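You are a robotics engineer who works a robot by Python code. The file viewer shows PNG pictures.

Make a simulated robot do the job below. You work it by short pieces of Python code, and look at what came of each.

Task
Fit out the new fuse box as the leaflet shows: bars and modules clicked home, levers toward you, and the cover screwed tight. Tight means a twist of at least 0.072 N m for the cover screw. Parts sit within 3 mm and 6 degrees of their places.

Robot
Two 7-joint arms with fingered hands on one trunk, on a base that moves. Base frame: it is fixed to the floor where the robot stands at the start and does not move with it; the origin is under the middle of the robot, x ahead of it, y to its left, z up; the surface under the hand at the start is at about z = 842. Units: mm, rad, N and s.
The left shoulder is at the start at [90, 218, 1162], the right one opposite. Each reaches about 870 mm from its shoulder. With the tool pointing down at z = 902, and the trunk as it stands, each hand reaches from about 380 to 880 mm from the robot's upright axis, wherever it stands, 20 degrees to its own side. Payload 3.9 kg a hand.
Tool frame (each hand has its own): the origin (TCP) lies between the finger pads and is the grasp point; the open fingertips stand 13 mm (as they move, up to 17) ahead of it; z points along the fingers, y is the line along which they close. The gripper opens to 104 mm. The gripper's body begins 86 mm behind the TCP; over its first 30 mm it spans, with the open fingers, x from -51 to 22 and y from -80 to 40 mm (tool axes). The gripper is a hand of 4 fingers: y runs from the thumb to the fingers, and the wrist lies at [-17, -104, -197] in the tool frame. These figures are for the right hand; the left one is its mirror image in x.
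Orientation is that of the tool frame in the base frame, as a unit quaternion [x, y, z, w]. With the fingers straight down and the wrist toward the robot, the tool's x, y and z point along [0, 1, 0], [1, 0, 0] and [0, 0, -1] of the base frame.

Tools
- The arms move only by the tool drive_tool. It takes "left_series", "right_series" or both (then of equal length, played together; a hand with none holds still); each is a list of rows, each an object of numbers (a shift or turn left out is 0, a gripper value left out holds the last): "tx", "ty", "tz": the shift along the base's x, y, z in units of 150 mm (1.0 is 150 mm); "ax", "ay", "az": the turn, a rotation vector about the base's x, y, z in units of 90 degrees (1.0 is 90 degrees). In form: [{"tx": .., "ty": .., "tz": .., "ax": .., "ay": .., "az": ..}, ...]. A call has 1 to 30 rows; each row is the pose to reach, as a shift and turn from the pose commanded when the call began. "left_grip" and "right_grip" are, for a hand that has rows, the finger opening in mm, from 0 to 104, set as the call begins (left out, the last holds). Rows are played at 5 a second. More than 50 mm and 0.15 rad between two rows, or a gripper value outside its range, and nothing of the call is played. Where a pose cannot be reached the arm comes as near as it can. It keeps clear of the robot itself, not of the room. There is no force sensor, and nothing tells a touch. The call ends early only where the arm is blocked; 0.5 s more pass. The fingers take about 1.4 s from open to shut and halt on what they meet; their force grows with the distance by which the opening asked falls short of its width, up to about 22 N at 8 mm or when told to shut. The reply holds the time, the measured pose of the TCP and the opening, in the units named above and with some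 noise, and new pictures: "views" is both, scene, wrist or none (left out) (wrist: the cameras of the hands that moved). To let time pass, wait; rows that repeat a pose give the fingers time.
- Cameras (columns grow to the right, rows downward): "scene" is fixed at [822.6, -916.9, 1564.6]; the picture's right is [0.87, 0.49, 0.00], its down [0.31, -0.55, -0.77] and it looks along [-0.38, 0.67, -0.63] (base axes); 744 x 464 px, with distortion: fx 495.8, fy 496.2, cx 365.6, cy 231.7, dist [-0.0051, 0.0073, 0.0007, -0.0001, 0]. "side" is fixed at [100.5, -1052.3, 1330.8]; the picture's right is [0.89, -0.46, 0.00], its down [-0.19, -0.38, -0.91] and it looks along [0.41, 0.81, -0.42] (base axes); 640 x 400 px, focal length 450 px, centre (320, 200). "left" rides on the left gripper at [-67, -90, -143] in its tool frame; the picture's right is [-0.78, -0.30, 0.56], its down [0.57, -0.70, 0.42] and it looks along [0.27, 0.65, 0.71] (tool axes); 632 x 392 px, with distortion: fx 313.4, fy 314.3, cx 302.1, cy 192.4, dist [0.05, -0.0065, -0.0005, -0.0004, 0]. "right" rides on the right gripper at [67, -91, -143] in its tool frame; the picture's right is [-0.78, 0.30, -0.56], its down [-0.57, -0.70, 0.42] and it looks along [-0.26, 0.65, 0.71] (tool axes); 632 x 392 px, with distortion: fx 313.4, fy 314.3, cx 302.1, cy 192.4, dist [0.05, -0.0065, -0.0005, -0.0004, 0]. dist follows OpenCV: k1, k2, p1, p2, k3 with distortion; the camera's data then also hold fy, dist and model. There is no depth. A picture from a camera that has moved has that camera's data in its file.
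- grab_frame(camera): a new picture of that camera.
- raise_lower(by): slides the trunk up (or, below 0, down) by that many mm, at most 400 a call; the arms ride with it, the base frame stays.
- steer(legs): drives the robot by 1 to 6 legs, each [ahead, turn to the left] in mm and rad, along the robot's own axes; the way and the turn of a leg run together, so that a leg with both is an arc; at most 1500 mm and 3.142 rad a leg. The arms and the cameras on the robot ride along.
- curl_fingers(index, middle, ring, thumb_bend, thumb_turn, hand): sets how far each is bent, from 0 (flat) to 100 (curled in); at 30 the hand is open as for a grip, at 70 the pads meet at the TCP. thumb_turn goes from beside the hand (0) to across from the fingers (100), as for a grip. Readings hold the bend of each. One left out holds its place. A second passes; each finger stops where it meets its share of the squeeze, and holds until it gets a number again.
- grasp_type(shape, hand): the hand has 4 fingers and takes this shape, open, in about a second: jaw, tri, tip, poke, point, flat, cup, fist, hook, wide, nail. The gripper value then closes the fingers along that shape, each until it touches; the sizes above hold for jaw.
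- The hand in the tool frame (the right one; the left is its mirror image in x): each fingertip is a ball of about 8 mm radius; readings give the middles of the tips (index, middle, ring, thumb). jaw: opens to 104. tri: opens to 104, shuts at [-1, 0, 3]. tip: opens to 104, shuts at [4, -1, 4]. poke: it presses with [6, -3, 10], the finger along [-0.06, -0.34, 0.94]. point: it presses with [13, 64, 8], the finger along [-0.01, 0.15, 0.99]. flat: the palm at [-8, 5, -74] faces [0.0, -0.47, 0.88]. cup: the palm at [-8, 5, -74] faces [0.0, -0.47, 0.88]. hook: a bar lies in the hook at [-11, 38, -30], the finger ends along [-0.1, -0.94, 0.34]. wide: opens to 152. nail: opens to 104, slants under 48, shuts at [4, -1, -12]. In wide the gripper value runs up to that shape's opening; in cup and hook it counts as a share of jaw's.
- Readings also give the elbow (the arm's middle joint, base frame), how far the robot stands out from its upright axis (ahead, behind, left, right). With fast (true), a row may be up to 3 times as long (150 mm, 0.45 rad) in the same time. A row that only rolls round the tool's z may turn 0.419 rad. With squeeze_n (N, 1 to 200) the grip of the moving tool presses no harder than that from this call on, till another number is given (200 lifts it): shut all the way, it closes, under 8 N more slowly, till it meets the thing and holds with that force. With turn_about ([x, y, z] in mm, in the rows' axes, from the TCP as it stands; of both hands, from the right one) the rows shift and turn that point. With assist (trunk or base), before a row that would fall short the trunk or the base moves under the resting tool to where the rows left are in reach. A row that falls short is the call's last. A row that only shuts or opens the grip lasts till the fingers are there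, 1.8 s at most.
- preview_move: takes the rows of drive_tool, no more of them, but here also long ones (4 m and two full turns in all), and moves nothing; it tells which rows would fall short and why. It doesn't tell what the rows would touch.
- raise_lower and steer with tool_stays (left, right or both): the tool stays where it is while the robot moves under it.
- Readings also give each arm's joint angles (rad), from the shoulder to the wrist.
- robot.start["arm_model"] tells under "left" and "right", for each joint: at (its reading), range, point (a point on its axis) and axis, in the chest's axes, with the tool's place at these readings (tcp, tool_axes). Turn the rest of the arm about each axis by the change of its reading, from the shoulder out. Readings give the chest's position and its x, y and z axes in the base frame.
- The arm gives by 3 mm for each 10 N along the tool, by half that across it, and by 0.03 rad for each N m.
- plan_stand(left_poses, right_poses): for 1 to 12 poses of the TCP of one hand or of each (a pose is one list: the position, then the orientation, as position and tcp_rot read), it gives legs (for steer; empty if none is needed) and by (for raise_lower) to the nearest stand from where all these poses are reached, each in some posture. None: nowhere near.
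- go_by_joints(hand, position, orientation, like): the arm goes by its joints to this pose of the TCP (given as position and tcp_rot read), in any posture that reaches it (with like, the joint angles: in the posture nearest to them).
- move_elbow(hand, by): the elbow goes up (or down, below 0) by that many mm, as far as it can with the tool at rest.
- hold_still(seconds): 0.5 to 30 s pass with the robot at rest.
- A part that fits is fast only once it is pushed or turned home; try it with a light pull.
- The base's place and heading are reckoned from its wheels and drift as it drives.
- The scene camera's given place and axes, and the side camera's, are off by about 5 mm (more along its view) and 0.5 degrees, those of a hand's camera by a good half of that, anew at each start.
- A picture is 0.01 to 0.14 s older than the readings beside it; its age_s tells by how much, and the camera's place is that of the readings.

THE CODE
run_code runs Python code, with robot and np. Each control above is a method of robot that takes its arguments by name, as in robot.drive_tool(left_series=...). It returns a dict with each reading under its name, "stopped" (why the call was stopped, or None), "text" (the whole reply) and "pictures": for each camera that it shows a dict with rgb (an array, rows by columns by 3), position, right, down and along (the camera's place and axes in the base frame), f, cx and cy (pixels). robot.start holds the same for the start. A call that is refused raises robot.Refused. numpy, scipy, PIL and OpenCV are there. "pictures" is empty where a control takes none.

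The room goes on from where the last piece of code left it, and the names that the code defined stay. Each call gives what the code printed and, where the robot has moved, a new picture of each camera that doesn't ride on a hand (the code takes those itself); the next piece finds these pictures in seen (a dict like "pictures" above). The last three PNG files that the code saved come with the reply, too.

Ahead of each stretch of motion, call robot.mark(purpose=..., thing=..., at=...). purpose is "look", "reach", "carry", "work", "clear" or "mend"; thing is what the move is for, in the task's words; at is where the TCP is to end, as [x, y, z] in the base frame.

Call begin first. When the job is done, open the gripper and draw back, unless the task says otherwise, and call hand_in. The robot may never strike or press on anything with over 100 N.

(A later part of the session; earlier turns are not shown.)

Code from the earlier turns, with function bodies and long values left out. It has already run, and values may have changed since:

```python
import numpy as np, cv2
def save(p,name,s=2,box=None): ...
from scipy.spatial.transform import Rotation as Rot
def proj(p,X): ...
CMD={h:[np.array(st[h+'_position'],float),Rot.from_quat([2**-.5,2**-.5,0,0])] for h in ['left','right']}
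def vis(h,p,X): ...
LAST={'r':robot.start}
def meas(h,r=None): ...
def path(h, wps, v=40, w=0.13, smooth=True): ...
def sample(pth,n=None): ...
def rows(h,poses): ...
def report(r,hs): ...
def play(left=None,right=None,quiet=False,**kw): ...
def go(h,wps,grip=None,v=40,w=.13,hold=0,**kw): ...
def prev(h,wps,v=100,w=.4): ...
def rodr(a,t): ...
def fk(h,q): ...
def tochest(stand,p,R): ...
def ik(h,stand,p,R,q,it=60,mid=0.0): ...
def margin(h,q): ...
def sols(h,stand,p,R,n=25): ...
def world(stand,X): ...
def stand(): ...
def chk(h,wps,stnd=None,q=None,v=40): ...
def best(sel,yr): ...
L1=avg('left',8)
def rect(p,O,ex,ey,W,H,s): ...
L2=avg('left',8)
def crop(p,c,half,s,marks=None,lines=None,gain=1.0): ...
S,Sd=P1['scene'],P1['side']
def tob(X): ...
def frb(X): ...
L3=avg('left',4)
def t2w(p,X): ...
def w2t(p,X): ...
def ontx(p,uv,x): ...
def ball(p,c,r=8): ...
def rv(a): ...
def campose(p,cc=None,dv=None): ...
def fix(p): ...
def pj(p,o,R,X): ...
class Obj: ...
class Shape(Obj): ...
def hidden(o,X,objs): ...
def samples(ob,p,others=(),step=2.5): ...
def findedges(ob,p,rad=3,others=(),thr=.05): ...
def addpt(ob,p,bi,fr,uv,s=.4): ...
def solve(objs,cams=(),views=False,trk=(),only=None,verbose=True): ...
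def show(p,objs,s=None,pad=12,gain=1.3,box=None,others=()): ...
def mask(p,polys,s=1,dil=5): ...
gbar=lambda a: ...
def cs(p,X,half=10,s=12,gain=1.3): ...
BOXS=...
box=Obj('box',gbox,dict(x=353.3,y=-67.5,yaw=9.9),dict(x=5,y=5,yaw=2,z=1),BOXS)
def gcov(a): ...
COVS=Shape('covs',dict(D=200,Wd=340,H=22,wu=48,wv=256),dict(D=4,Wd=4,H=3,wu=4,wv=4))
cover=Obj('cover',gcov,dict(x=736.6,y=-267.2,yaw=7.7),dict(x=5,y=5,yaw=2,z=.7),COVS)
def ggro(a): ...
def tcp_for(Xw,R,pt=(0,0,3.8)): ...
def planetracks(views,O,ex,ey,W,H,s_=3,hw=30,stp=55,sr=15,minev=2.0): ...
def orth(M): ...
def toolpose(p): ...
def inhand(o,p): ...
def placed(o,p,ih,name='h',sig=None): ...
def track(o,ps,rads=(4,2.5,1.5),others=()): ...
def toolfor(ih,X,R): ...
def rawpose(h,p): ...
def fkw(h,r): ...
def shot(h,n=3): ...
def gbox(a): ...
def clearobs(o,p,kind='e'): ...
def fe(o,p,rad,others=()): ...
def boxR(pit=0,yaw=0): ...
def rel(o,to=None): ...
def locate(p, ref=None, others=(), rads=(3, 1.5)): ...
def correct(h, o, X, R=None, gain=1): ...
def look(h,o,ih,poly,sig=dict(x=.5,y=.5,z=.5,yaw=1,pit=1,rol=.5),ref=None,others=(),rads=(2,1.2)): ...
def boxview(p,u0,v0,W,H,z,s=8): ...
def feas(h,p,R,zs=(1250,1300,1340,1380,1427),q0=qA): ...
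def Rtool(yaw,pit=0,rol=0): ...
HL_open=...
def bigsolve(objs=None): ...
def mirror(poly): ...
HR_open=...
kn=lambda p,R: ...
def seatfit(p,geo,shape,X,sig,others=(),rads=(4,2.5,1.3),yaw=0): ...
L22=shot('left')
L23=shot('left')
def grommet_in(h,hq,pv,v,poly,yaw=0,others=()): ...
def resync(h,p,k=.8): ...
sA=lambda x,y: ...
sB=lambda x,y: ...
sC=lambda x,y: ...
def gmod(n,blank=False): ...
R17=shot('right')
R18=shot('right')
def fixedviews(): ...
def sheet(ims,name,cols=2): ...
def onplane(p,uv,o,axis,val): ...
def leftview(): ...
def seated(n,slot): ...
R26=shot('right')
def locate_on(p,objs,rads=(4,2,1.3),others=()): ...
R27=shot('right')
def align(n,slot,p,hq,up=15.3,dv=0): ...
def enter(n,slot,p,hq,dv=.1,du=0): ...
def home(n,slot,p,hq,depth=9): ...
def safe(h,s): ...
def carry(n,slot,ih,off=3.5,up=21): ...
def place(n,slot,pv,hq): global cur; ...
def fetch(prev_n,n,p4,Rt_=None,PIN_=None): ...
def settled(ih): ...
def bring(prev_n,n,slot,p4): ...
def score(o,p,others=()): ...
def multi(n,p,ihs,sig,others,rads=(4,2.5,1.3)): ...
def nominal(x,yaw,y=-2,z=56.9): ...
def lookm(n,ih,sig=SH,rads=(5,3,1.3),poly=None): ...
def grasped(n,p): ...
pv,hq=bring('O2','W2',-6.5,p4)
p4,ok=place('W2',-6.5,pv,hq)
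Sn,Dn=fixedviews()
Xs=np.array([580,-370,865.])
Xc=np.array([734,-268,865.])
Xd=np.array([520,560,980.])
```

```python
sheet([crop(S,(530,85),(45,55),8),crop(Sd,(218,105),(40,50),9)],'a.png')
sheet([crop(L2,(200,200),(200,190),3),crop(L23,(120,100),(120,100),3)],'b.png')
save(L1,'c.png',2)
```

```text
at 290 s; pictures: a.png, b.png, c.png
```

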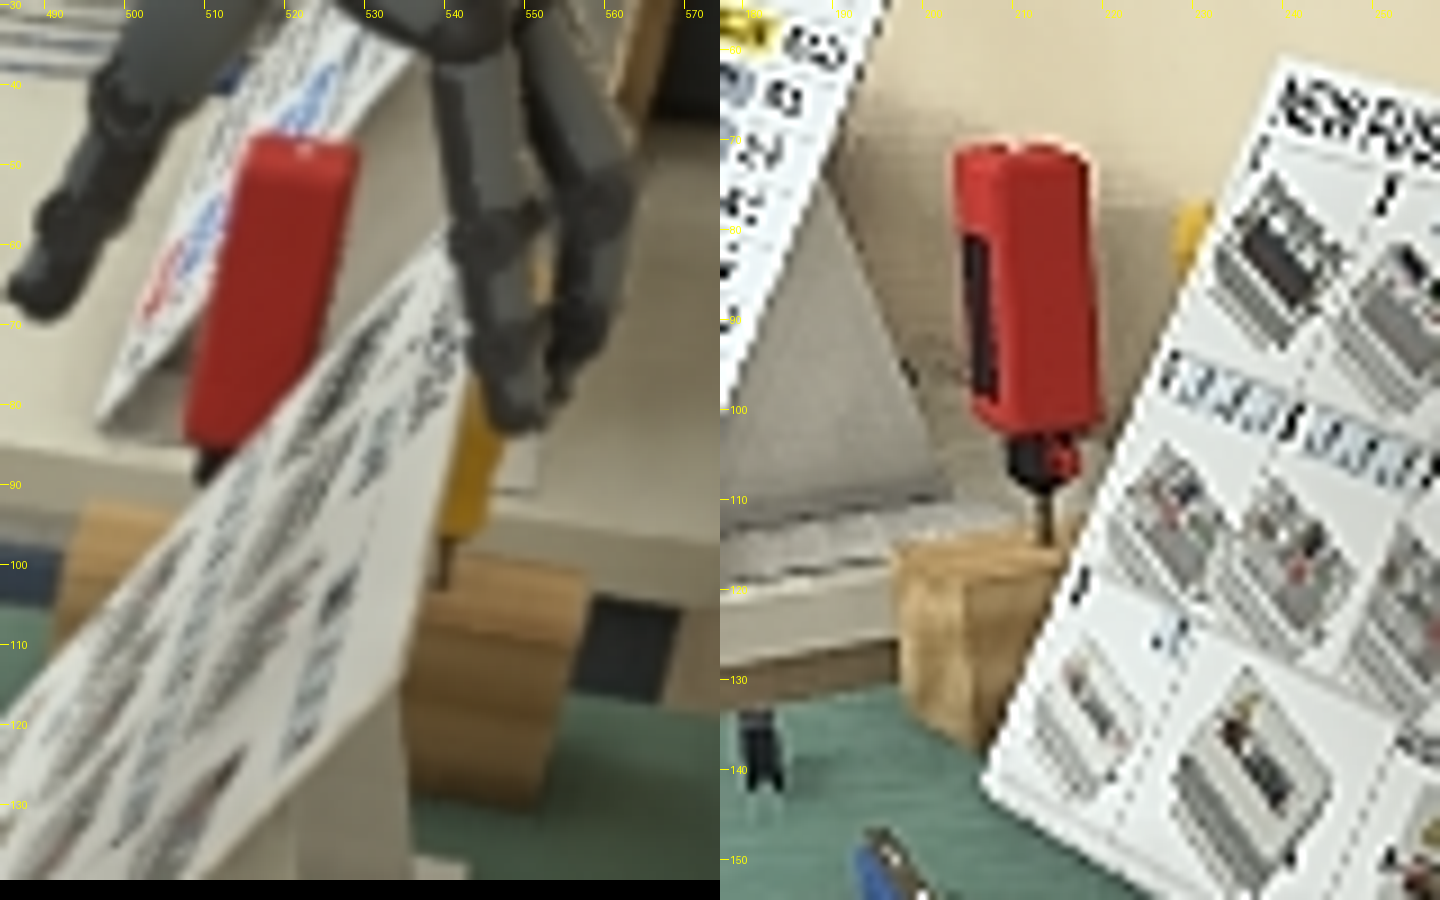

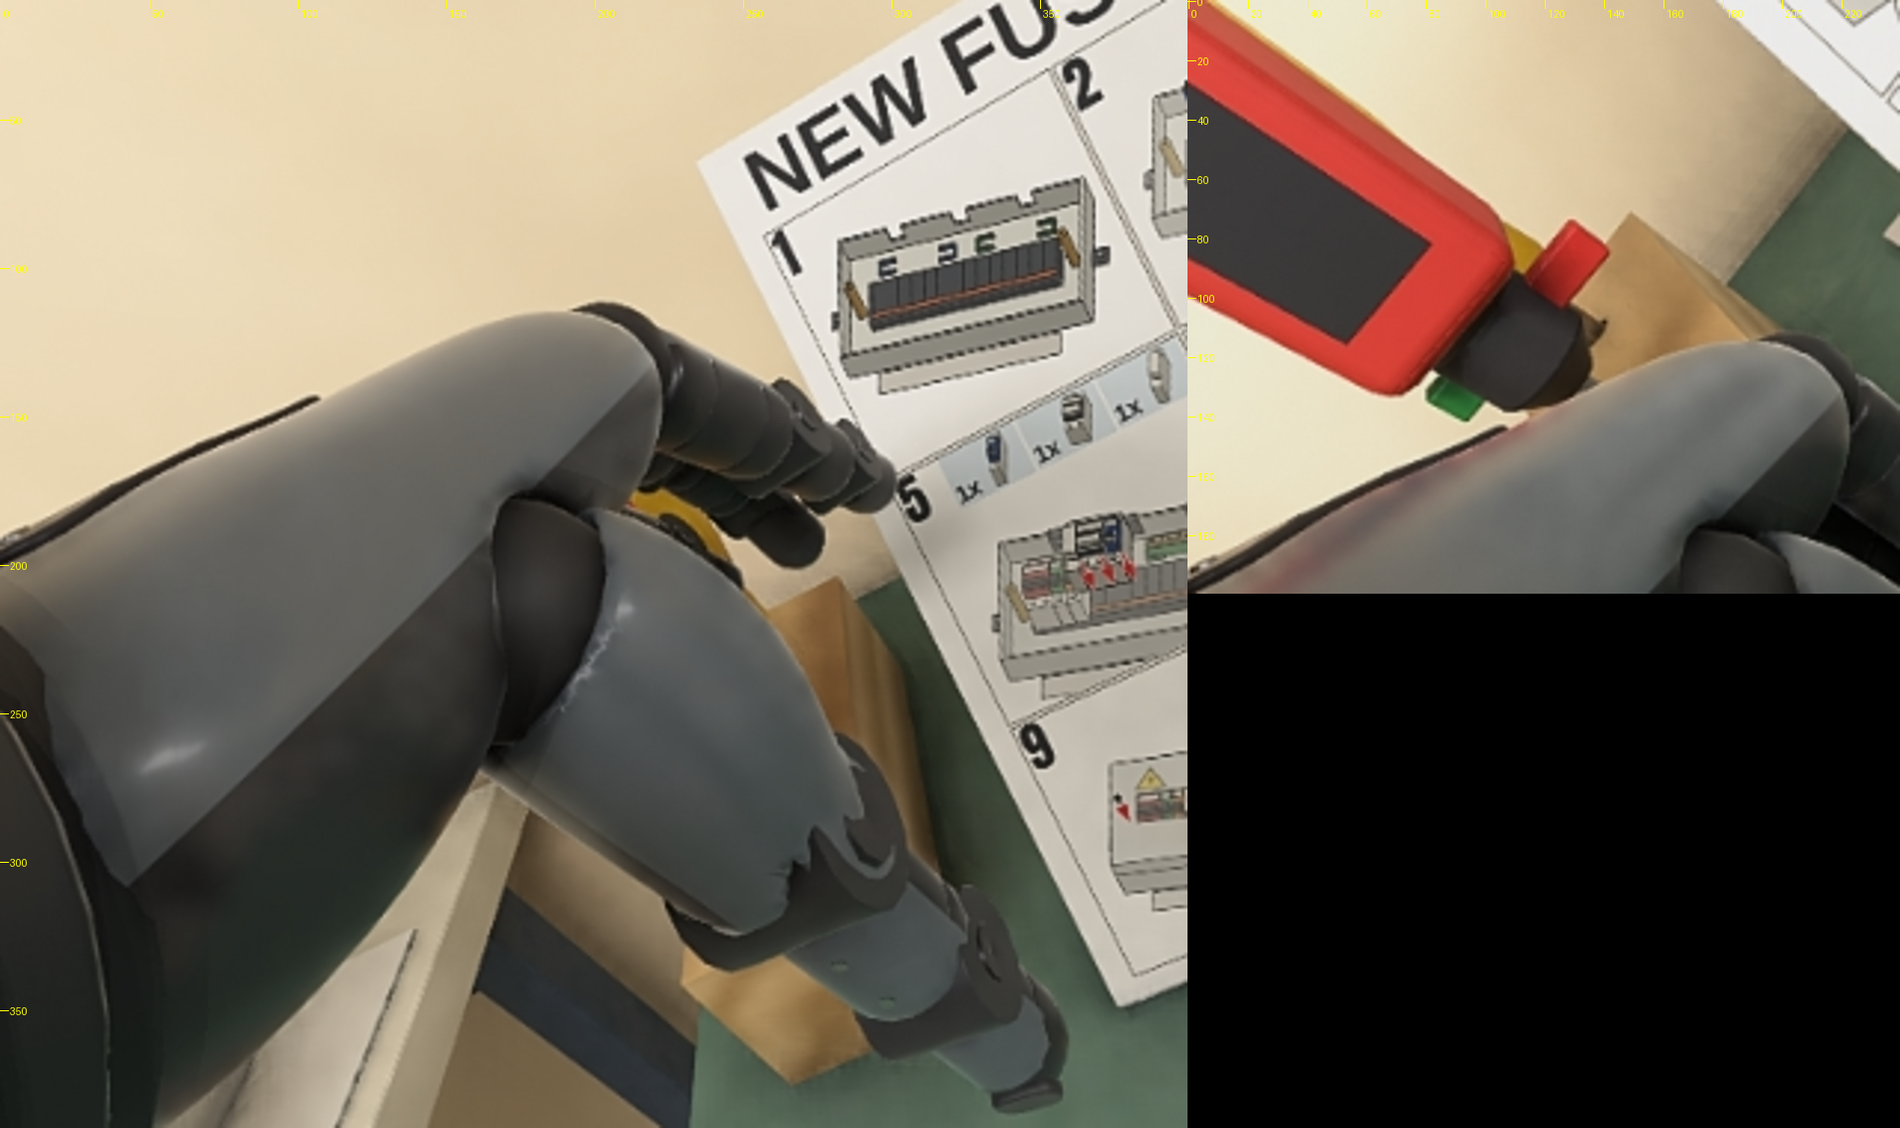

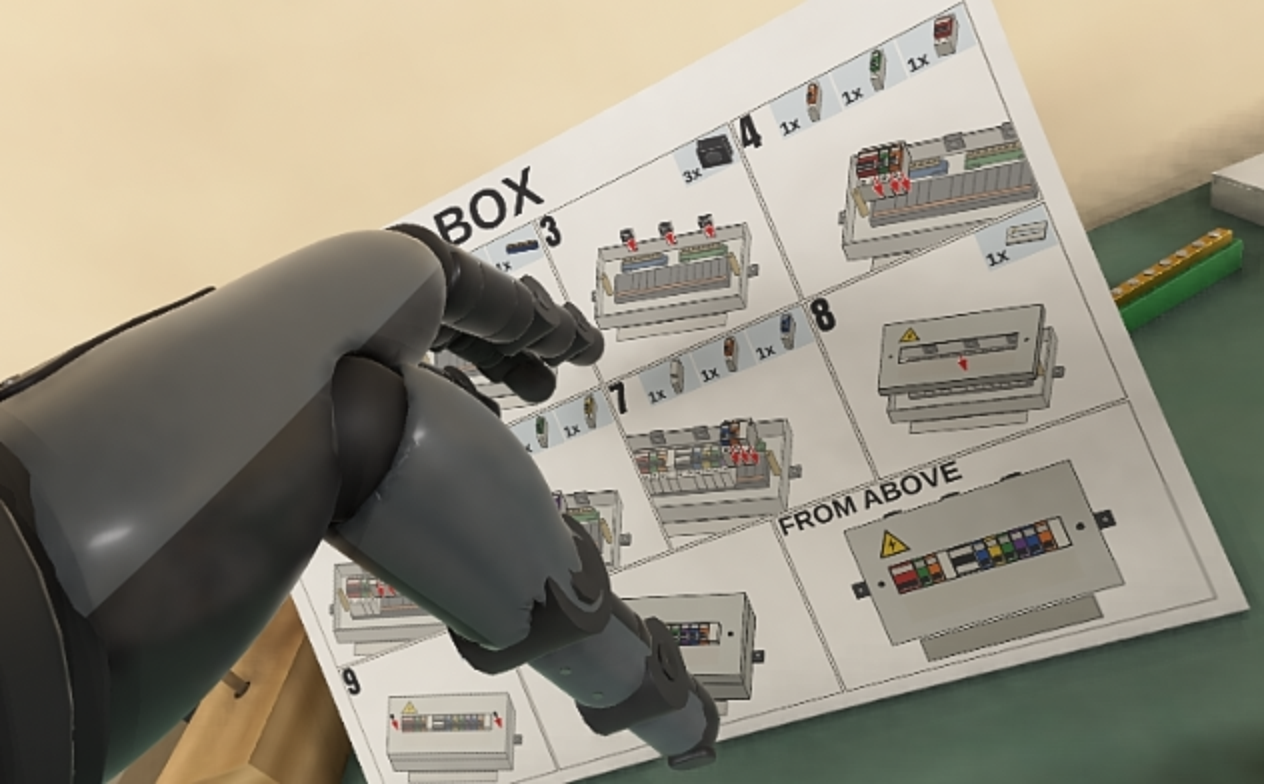

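```python
print(LAST['r']['text'][:1800])
def sidepose(h,obj,u,v,z,roll=12,tips=None):
    # thumb and index tip centres on a line along the object's u axis, centre at (u,v,z) of the object
    sx=1 if h=='right' else -1
    if tips is None: tips=np.array([[12*sx,58,3],[0,-60,1.]])
    a,b=np.array(tips[0],float),np.array(tips[-1],float);d=(a-b)/np.linalg.norm(a-b);c=(a+b)/2
    ez=np.array([0,0,1.]);ez=ez-d*(ez@d);ez/=np.linalg.norm(ez)
    t,Ro=obj.T();U=Ro[:,0];r=np.radians(roll);Z=Ro@np.array([0,sx*np.sin(r),-np.cos(r)])
    R=Rot.from_matrix(np.c_[U,Z,np.cross(U,Z)]@np.c_[d,ez,np.cross(d,ez)].T)
    return obj.w([u,v,z])-R.apply(c),R
zs=(1150,1200,1250,1300,1350,1400,1450,1487)
covB=Obj('covB',gcov,dict(zip('xyz',box.w([0,0,43.6])),yaw=box.par['yaw']),dict(),COVS)
print(zs)
for u in(0,-15,-30):
  for roll in (0,6,12):
    for h,s in(('right',-1),('left',1)):
        p,R=sidepose(h,cover,u,s*177,11,roll);print(u,roll,h,p.round(),feas(h,p,R,zs))
        p,R=sidepose(h,covB,u,s*177,11,roll);print('      box ',p.round(),feas(h,p,R,zs))
```

```text
time_s: 289.6
left_position: [390.1, 213.8, 930.4]
left_tcp_rot: [0.946, 0.272, 0.046, 0.168]
left_grip_width: 30.8
left_shape: tri
left_bend: [58.0, 58.0, 95.0, 58.0, 100.0]
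left_fingertips: [[-9.0, 24.4, 4.4], [10.7, 22.2, 2.6], [29.7, -7.1, -53.7], [0.6, -25.3, 2.7]]
left_joint angles: [-0.232, 1.126, -0.621, 1.752, -0.724, 0.452, 1.246]
left_elbow: [42.9, 479.5, 1252.8]
right_position: [375.7, -190.0, 922.6]
right_tcp_rot: [0.709, 0.705, 0.003, 0.003]
right_grip_width: 36.1
right_shape: tip
right_bend: [57.0, 100.0, 100.0, 59.0, 100.0]
right_fingertips: [[9.2, 24.2, 4.5], [-11.4, -1.4, -56.5], [-30.4, -4.2, -64.5], [-0.6, -29.9, 2.9]]
right_joint angles: [-0.113, 1.042, -0.974, 2.178, -0.258, -0.99, 1.395]
right_elbow: [58.0, -461.5, 1224.9]
right joints allow a turn about the tool's z of: [1.745, -1.571]
trunk travel left (down, up): [-846.0, 94.0]
robot x, y, heading: [2.4, 1.7, -0.002]
stands out: [437.0, 235.0, 551.0, 536.0]
chest position: [2.0, 0.2, 1392.0]
chest axes: [[1.0, 0.0005, -0.001], [-0.0005, 1.0, 0.0001], [0.001, -0.0001, 1.0]]
(1150, 1200, 1250, 1300, 1350, 1400, 1450, 1487)
0 0 right [ 760. -450.  856.]  0.76  0.56   --    --    --    --    --    -- 
      box  [ 384. -250.  899.]   --    --    --   0.14  0.30  0.47  0.66  0.82
0 0 left [710. -87. 856.]  0.49  0.41  0.30   --    --    --    --    -- 
      box  [322. 111. 899.]   --   0.02  0.10  0.20  0.33  0.49  0.67  0.81
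0 6 right [ 760. -450.  855.]  0.56   --    --    --    --    --    --    -- 
      box  [ 384. -250.  899.]   --    --   0.04  0.17  0.32  0.49  0.68  0.83
0 6 left [710. -87. 855.]  0.55  0.48  0.39   --    --    --    --    -- 
      box  [322. 111. 899.]   --    --   0.04  0.16  0.30  0.46  0.65  0.80
0 12 right [ 760. -450.  854.]   --    --    --    --    --    --    --    -- 
      box  [ 384. -250.  898.]   --    --   0.09  0.21  0.35  0.52  0.70  0.86
0 12 left [710. -87. 854.]  0.59  0.53  0.46  0.33   --    --    --    -- 
      box  [322. 112. 898.]   --    --    --   0.12  0.28  0.45  0.64  0.80
-15 0 right [ 745. -452.  856.]  0.91  0.78  0.50   --    --    --    --    -- 
      box  [ 369. -252.  899.]   --    --    --   0.12  0.28  0.45  0.64  0.80
-15 0 left [695. -89. 856.]  0.52  0.45  0.36   --    --    --    --    -- 
      box  [307. 109. 899.]   --    --   0.08  0.19  0.32  0.48  0.66  0.80
-15 6 right [ 745. -452.  855.]  0.78  0.59   --    --    --    --    --    -- 
      box  [ 369. -252.  899.]   --    --   0.03  0.15  0.31  0.48  0.66  0.82
-15 6 left [695. -89. 855.]  0.57  0.51  0.44  0.32   --    --    --    -- 
      box  [307. 109. 899.]   --    --   0.03  0.14  0.28  0.45  0.63  0.79
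-15 12 right [ 745. -452.  854.]  0.56   --    --    --    --    --    --    -- 
      box  [ 369. -252.  898.]   --    --   0.09  0.20  0.34  0.50  0.69  0.84
-15 12 left [695. -89. 854.]  0.61  0.55  0.49  0.39   --    --    --    -- 
      box  [307. 109. 898.]   --    --    --   0.11  0.27  0.44  0.63  0.79
-30 0 right [ 730. -454.  856.]  1.03  0.92  0.74   --    --    --    --    -- 
      box  [ 355. -255.  899.]   --    --    --   0.10  0.26  0.44  0.63  0.78
-30 0 left [680. -91. 856.]  0.55  0.48  0.40  0.28   --    --    --    -- 
      box  [292. 106. 899.]   --    --   0.06  0.18  0.31  0.47  0.65  0.79
-30 6 right [ 730. -454.  855.]  0.92  0.79  0.51   --    --    --    --    -- 
      box  [ 355. -255.  899.]   --    --    --   0.14  0.29  0.46  0.65  0.80
-30 6 left [680. -91. 855.]  0.59  0.53  0.47  0.37   --    --    --    -- 
      box  [292. 106. 899.]   --    --    --   0.13  0.27  0.44  0.63  0.78
-30 12 right [ 730. -454.  854.]  0.77  0.57   --    --    --    --    --    -- 
      box  [ 355. -255.  898.]   --    --   0.10  0.19  0.33  0.49  0.68  0.83
-30 12 left [680. -91. 854.]  0.62  0.57  0.51  0.43  0.28   --    --    -- 
      box  [292. 106. 898.]   --    --    --   0.10  0.25  0.43  0.62  0.78
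at 290 s; pictures: none, as the robot has not moved
```

```python
TR=np.array([[12,58,3],[0,-60,1.]]);TL=np.array([[-12,59,3],[0,-60,1.]])
pR,RR=sidepose('right',cover,-30,-187,13.5,8,TR);pL,RL=sidepose('left',cover,-30,187,14,6,TL)
up=np.array([0,0,235.])
pn=p4+[0,0,.5];Rc=CMD['right'][1]
wR=[(pn+[0,0,18],None,9),(pn+[10,-14,55],None,24),(np.array([500,-320,1050.]),RR,42),(pR+up-[30,-15,0],RR,42),(pR+up,RR,22)]
wL=[(np.array([385,195,975.]),None,22),(np.array([400,70,1040.]),Rtool(-25,-8,-3),40),(np.array([500,-50,1085.]),RL,40),(pL+up-[30,0,0],RL,40),(pL+up,RL,22)]
sR=[(pn,Rc)]*2+sample(path('right',wR));sL=sample(path('left',wL));print(len(sR),len(sL))
qR=chk('right',wR);qL=chk('left',wL)
print(robot.preview_move(left_series=rows('left',sL+[sL[-1]]*(len(sR)-len(sL))),right_series=rows('right',sR+[sR[-1]]*(len(sL)-len(sR))))['text'])
print(pR,pL)
```

```text
18 18
right min margin 0.17 q [ 0.94  0.97 -0.78  0.83  1.48 -0.86 -0.1 ] elbow [ 293. -413. 1329.]
left min margin 0.1 q [ 1.17  0.26 -1.23  1.22  0.54 -1.3   1.55] elbow [ 358.  211. 1295.]
every row is in reach
left fingertips at the last pose, as now bent (base frame): [[703.0, -85.0, 1090.0], [697.0, -66.0, 1089.0], [662.0, -49.0, 1144.0], [653.0, -88.0, 1090.0]]
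right fingertips at the last pose, as now bent (base frame): [[757.0, -453.0, 1091.0], [731.0, -483.0, 1148.0], [730.0, -503.0, 1153.0], [703.0, -464.0, 1090.0]]
[ 731.71 -463.78  857.17] [678.41 -80.99 857.89]
at 290 s; pictures: scene, side
```

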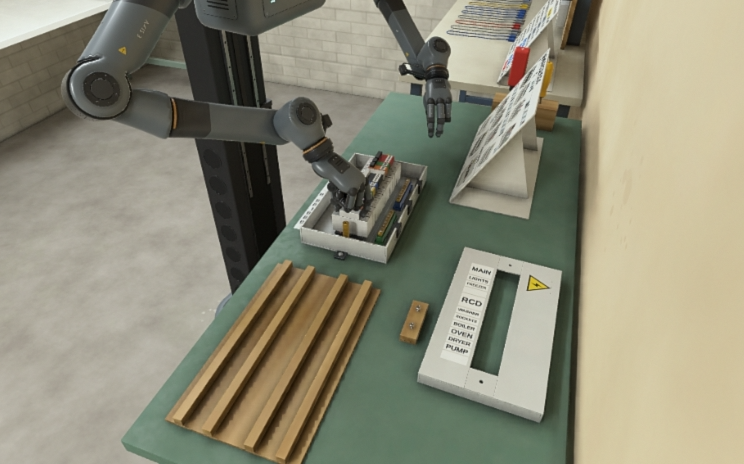

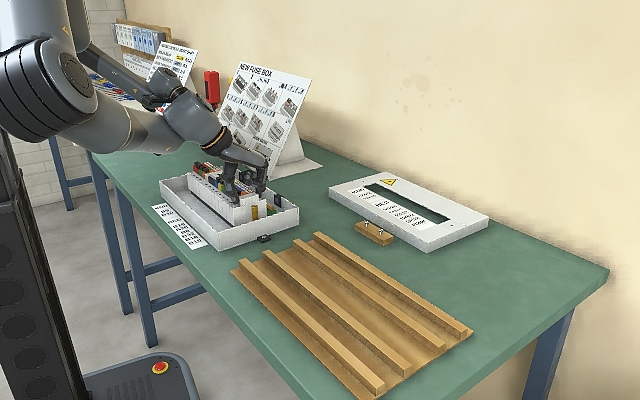

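```python
robot.mark(purpose='reach',thing='cover',at=pR.tolist())
r=play(left=sL,right=sR,left_grip=104,right_grip=104)
print(r['text'][:900])
if not r['stopped']:
    by=(pR[2]+42)-(meas('right')[0][2]+meas('left')[0][2]-.7)/2
    z0=np.array(r['chest position'])[2];print(by,z0)
    r=robot.raise_lower(by=float(by));LAST['r']=r
    for h in CMD: CMD[h][0]=CMD[h][0]+[0,0,by]
    print(r['text'])
    for h in CMD: print(h,meas(h)[0]-CMD[h][0])
    Rc1=shot('right',4);Lc1=shot('left',4);sheet([crop(Lc1,(316,196),(316,196),2),crop(Rc1,(316,196),(316,196),2)],'a.png',cols=1)
```

```text
left pos [ 676.9  -81.8 1092.3] err [-1.51 -0.81 -0.59] roterr deg [-0.03  0.09 -0.  ] grip 100.5 q [ 1.17  0.26 -1.22  1.22  0.54 -1.3   1.55] elbow [ 357.8  210.3 1294.2]
right pos [ 731.9 -463.1 1093.9] err [0.19 0.68 1.73] roterr deg [ 0.14 -0.08  0.13] grip 97.3 q [ 0.95  0.97 -0.81  0.83  1.5  -0.85 -0.1 ] elbow [ 297.6 -412.2 1334. ]
t 293.8 stopped None
time_s: 293.8
left_position: [676.9, -81.8, 1092.3]
left_tcp_rot: [0.617, 0.785, -0.031, 0.043]
left_grip_width: 100.5
left_shape: tri
left_bend: [30.0, 30.0, 95.0, 32.0, 98.0]
left_fingertips: [[-12.0, 58.9, 2.6], [10.6, 60.4, 4.0], [29.7, -7.1, -53.7], [-1.1, -60.4, 1.2]]
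left_joint angles: [1.171, 0.257, -1.223, 1.222, 0.541, -1.302, 1.55]
left_elbow: [357.8, 210.3, 1294.2]
right_position: [731.9, -463.1, 1093.9]
right_tcp_rot: [0.692, 0.718, 0.051, -0.05]
right_grip_width: 97.3
right_shape: tip
right_bend: [31.0, 93.0, 95.0, 35.0, 98.0]
right_fingertips: [[12.8, 58.1, 2.6], [-10.3, -3.2, -45.7], [-29.1, -7.6, -53.9], [-0.6, -60.3, 0.8]]
right_joint angles: [0.949, 0.974, -0.805, 0.833, 1.501, -0.855, -0.098]
right_elbow: [297.6, -412.2, 1334.0]
left joints allow a turn about the tool's z of: [1.745, -0.698]
right joints allow a turn about the tool's z of: [1.396, -0.175]
trunk travel
-193.57578018013555 1392.3
time_s: 296.9
left_position: [677.2, -81.2, 900.5]
left_tcp_rot: [0.616, 0.786, -0.031, 0.043]
left_grip_width: 100.5
left_shape: tri
left_bend: [30.0, 30.0, 95.0, 32.0, 98.0]
left_fingertips: [[-12.0, 58.9, 2.6], [10.6, 60.4, 4.0], [29.7, -7.1, -53.7], [-1.1, -60.4, 1.2]]
left_joint angles: [1.171, 0.257, -1.227, 1.222, 0.539, -1.299, 1.553]
left_elbow: [360.0, 210.3, 1101.5]
right_position: [732.7, -463.6, 899.1]
right_tcp_rot: [0.693, 0.718, 0.051, -0.05]
right_grip_width: 97.3
right_shape: tip
right_bend: [31.0, 93.0, 95.0, 35.0, 98.0]
right_fingertips: [[12.8, 58.1, 2.6], [-10.3, -3.2, -45.7], [-29.1, -7.6, -53.9], [-0.6, -60.3, 0.8]]
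right_joint angles: [0.953, 0.977, -0.819, 0.834, 1.511, -0.85, -0.096]
right_elbow: [293.4, -413.1, 1139.6]
trunk travel left (down, up): [-652.0, 288.0]
robot x, y, heading: [2.3, 1.7, -0.002]
stands out: [801.0, 235.0, 296.0, 554.0]
chest position: [-0.2, 0.3, 1199.8]
chest axes: [[1.0, 0.0, 0.0002], [0.0, 1.0, 0.0], [-0.0002, 0.0, 1.0]]
left [-1.21 -0.21  1.19]
right [0.99 0.18 0.5 ]
at 299 s; pictures: scene, side, a.png
```

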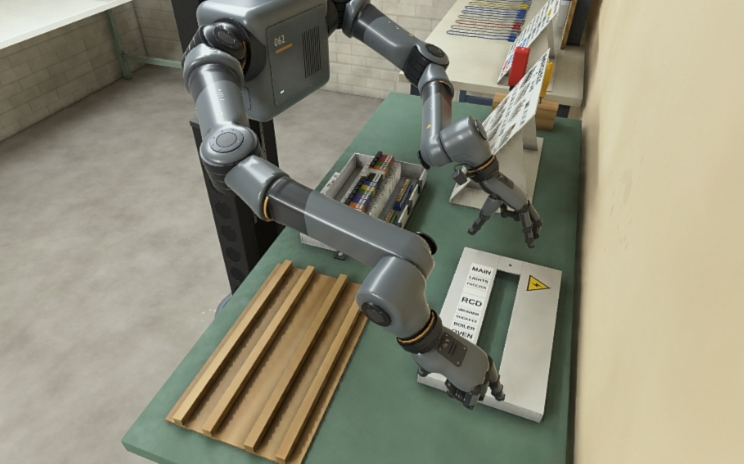

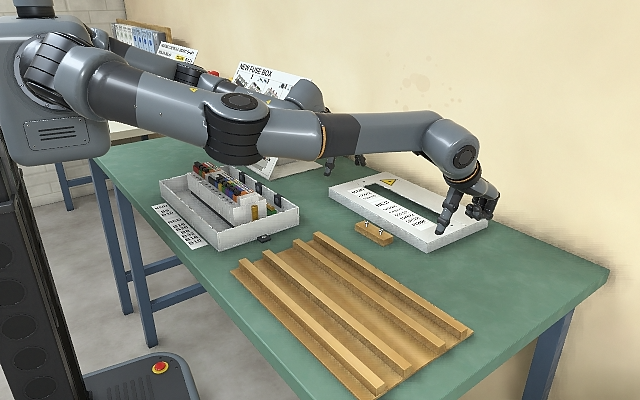

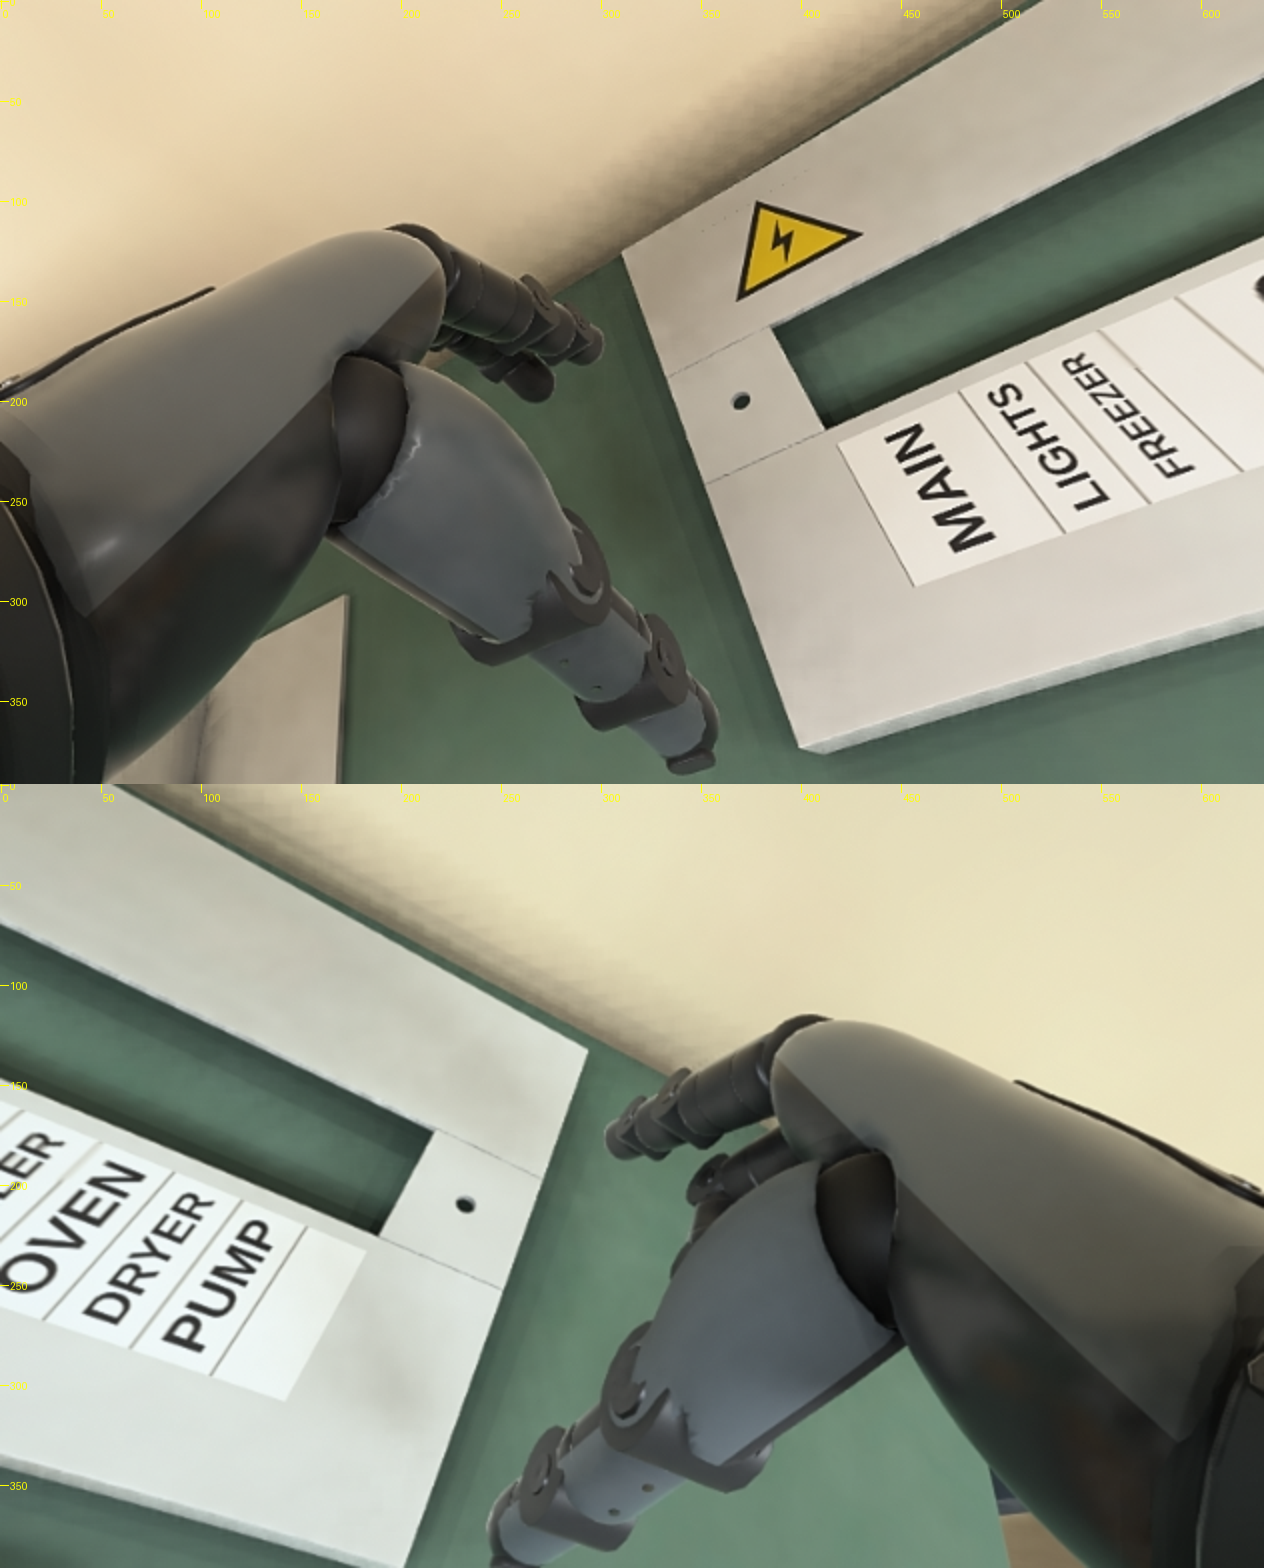

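```python
mask(Lc1,[HL_open],2,5);mask(Rc1,[HR_open],2,5)
print(cover.sig,[(x['p']['hand'],len(x['bi'])) for x in cover.obs])
for rad in(5,3,1.5):
    for q in(Lc1,Rc1): findedges(cover,q,rad)
    solve([cover],views=True)
    print(cover,COVS.par,Lc1['dv'],Rc1['dv'])
sheet([show(Lc1,[cover],s=3),show(Rc1,[cover],s=3)],'a.png')
```

```text
{'x': 5, 'y': 5, 'yaw': 2, 'z': 0.7} [('scene', 618), ('side', 558), ('left', 332), ('right', 491), ('right', 532), ('left', 207), ('right', 374), ('right', 254)]
rms 0.3 4071
cover x=734.76 y=-268.18 z=842.50 yaw=7.83 {'D': 200.35230730249418, 'Wd': 340.0630904301566, 'H': 24.8996475790215, 'wu': 46.898402138712605, 'wv': 255.55495438779} [-0.75 -0.01 -0.55  0.03  0.15 -0.04] [-0.28  0.05  0.08  0.01  0.   -0.  ]
rms 0.24 4075
cover x=734.77 y=-268.17 z=842.48 yaw=7.83 {'D': 200.33872992641324, 'Wd': 340.0631203078347, 'H': 24.916719477506216, 'wu': 46.930488374574445, 'wv': 255.56763778264357} [-0.78 -0.01 -0.56  0.04  0.15 -0.04] [-0.36  0.05  0.12  0.02 -0.   -0.  ]
rms 0.21 4058
cover x=734.77 y=-268.18 z=842.49 yaw=7.83 {'D': 200.34145247070288, 'Wd': 340.0600860272644, 'H': 24.917831908001315, 'wu': 47.00825217707336, 'wv': 255.57884699656933} [-0.79 -0.01 -0.61  0.05  0.13 -0.05] [-0.37  0.04  0.09  0.01 -0.02 -0.  ]
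at 299 s; pictures: a.png
```

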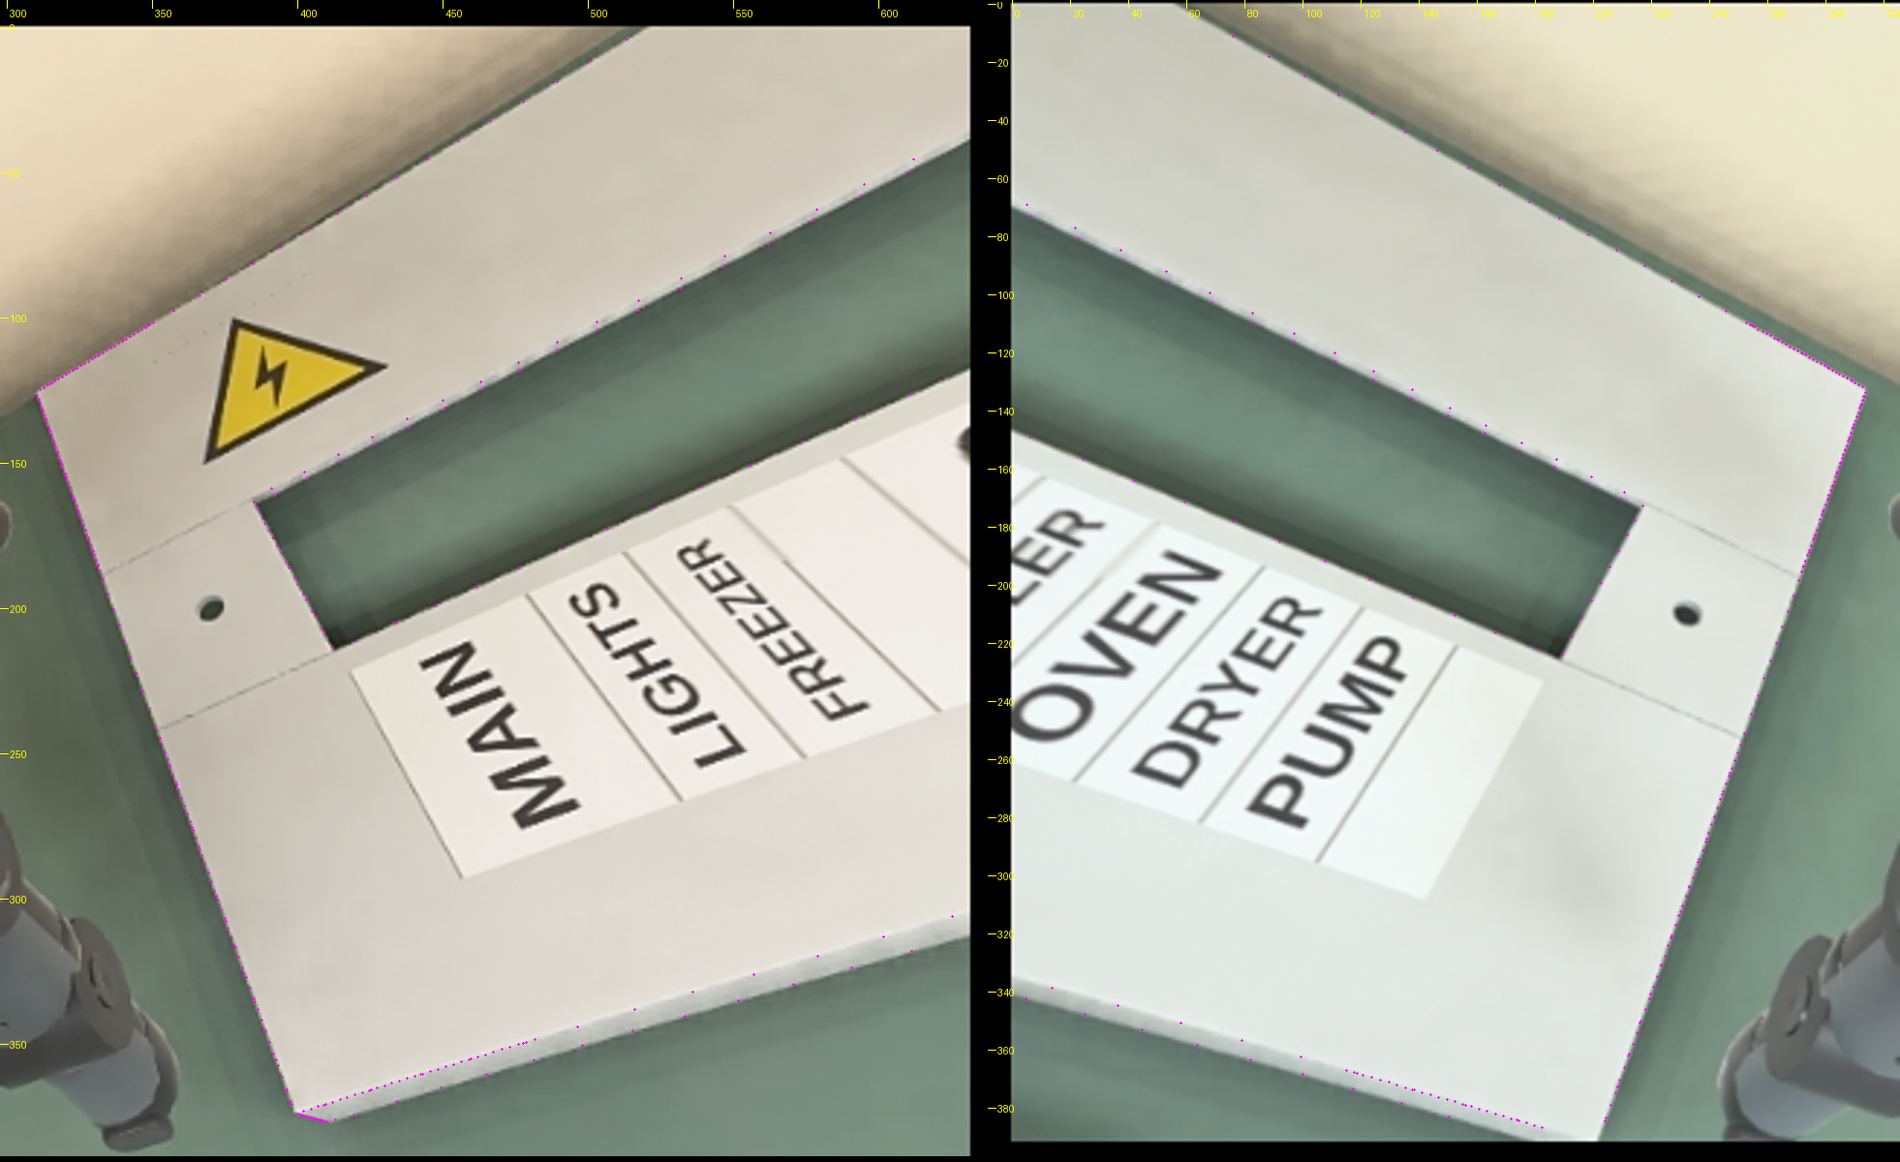

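```python
r=LAST['r'];TR=np.array(r['right_fingertips'])[[0,3]];TL=np.array(r['left_fingertips'])[[0,3]]
def both(obj,v,dz=0,u=-30):
    return {'right':sidepose('right',obj,u,-v,13.3+dz,8,TR),'left':sidepose('left',obj,u,v,13.8+dz,6,TL)}
def go2(wps,hold=0,**kw):
    # wps: list of (poses dict, step mm); both hands get the same number of rows
    s={'left':[],'right':[]};cur_={h:CMD[h] for h in s}
    for P,st in wps:
        n=int(np.ceil(max(max(np.linalg.norm(P[h][0]-cur_[h][0])/st,(P[h][1]*cur_[h][1].inv()).magnitude()/.1) for h in s)-1e-6));n=max(n,1)
        for h in s:
            rvv=(P[h][1]*cur_[h][1].inv()).as_rotvec()
            s[h]+=[(cur_[h][0]+(P[h][0]-cur_[h][0])*k/n,Rot.from_rotvec(rvv*k/n)*cur_[h][1]) for k in range(1,n+1)]
        cur_={h:P[h] for h in s}
    for h in s: s[h]+=[s[h][-1]]*hold
    return play(left=s['left'],right=s['right'],**kw)
def sq(obj=None):
    obj=obj or cover;Ro=obj.T()[1]
    for h in('left','right'):
        p,R=meas(h);f=np.array(LAST['r'][h+'_fingertips'])[[0,3]]
        print(h,'err uvz',(p-CMD[h][0])@Ro,'rot',np.degrees((R*CMD[h][1].inv()).as_rotvec())@Ro,'tips',f.tolist(),'in obj',obj.loc(p+R.apply(f)).round(1).tolist())
robot.mark(purpose='reach',thing='cover',at=both(cover,174.5)['right'][0].tolist())
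r=go2([(both(cover,185,12),15),(both(cover,183,2),6),(both(cover,179,0),4),(both(cover,174.5,0),2.3)],quiet=True);sq()
Rc2=shot('right',3);Lc2=shot('left',3);sheet([crop(Lc2,(366,246),(200,146),3),crop(Rc2,(246,246),(200,146),3)],'a.png')
```

```text
left err uvz [ 0.42  1.44 -1.79] rot [ 0.14 -0.31  0.35] tips [[-12.0, 58.9, 2.6], [1.2, -60.7, 0.9]] in obj [[30.4, 176.3, 12.3], [-90.0, 177.9, 11.7]]
right err uvz [-0.23 -1.9   1.09] rot [-0.23 -0.37  0.2 ] tips [[12.8, 58.1, 2.6], [-2.2, -60.1, 1.6]] in obj [[29.3, -176.2, 14.7], [-89.8, -178.1, 13.0]]
at 301 s; pictures: scene, side, a.png
```

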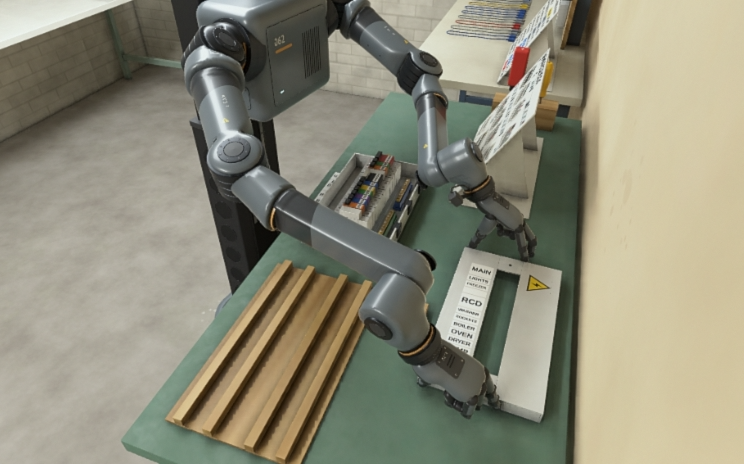

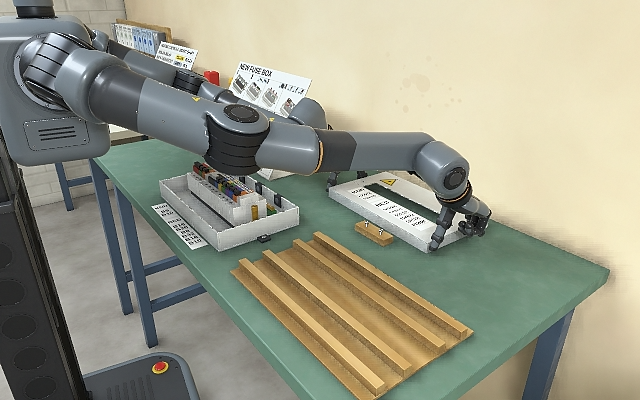

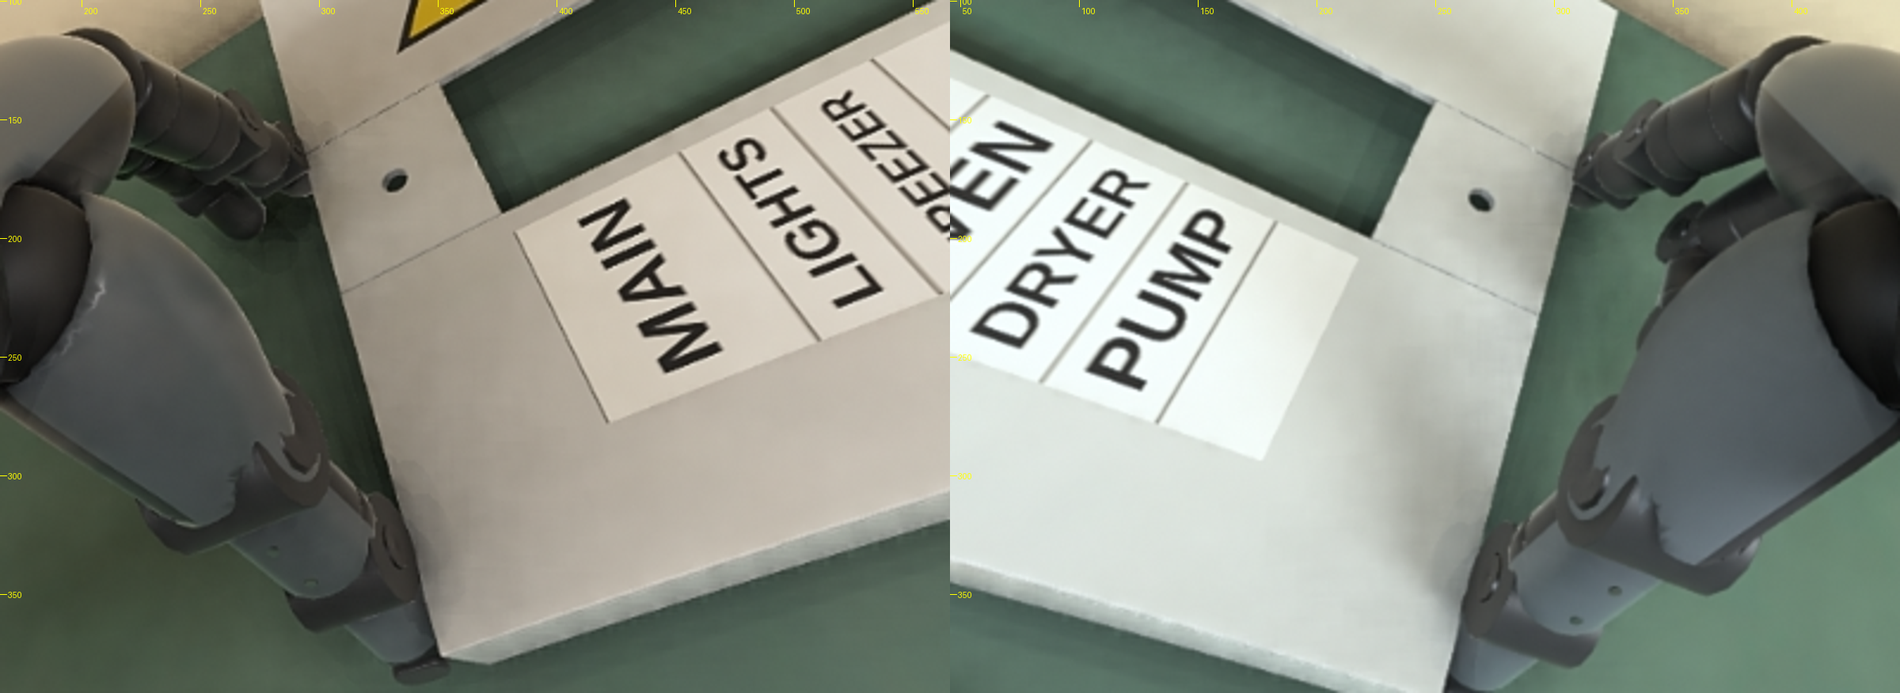

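```python
VS=173.0
robot.mark(purpose='carry',thing='cover',at=both(covB,VS)['right'][0].tolist())
r=go2([(both(cover,VS,0),2),(both(cover,VS,8),4),(both(cover,VS,30),8)],quiet=True);sq()
def lookcov(guess,rads=(6,3,1.5),others=(),ref=None,sig=dict(x=2,y=2,z=2,yaw=1,pit=2,rol=1)):
    L,R=shot('left',3),shot('right',3);mask(L,[HL_open],2,5);mask(R,[HR_open],2,5)
    c=Obj('cov',gcov,dict(guess),dict(sig),COVS)
    sv=COVS.sig;COVS.sig={}
    try:
        for rad in rads:
            for q in(L,R): findedges(c,q,rad,others)
            rr=solve([c],views=True,only=[L,R],verbose=False)
    finally: COVS.sig=sv
    print(c,'rms %.2f'%np.sqrt(np.mean(rr.fun**2)),L['dv'],R['dv']);return L,R,c
g=dict(cover.par);g['z']+=30
Lc3,Rc3,c3=lookcov(g)
sheet([show(Lc3,[c3],s=3),show(Rc3,[c3],s=3)],'a.png')
```

```text
left err uvz [-0.32  1.23 -2.19] rot [ 0.22 -0.26 -0.14] tips [[-12.0, 58.9, 2.6], [1.2, -64.3, -1.9]] in obj [[29.6, 174.1, 41.9], [-94.4, 176.6, 44.1]]
right err uvz [ 0.74 -2.22  0.49] rot [-0.42  0.03  0.64] tips [[12.8, 58.1, 2.6], [-1.4, -60.6, 0.6]] in obj [[30.3, -174.6, 43.7], [-89.3, -176.7, 43.9]]
cov x=735.25 y=-267.96 z=870.99 yaw=7.68 pit=-0.71 rol=-1.77 rms 0.40 [-0.02  0.53  0.11  0.    0.    0.04] [-0.01 -0.54 -0.02  0.   -0.   -0.02]
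at 303 s; pictures: scene, side, a.png
```

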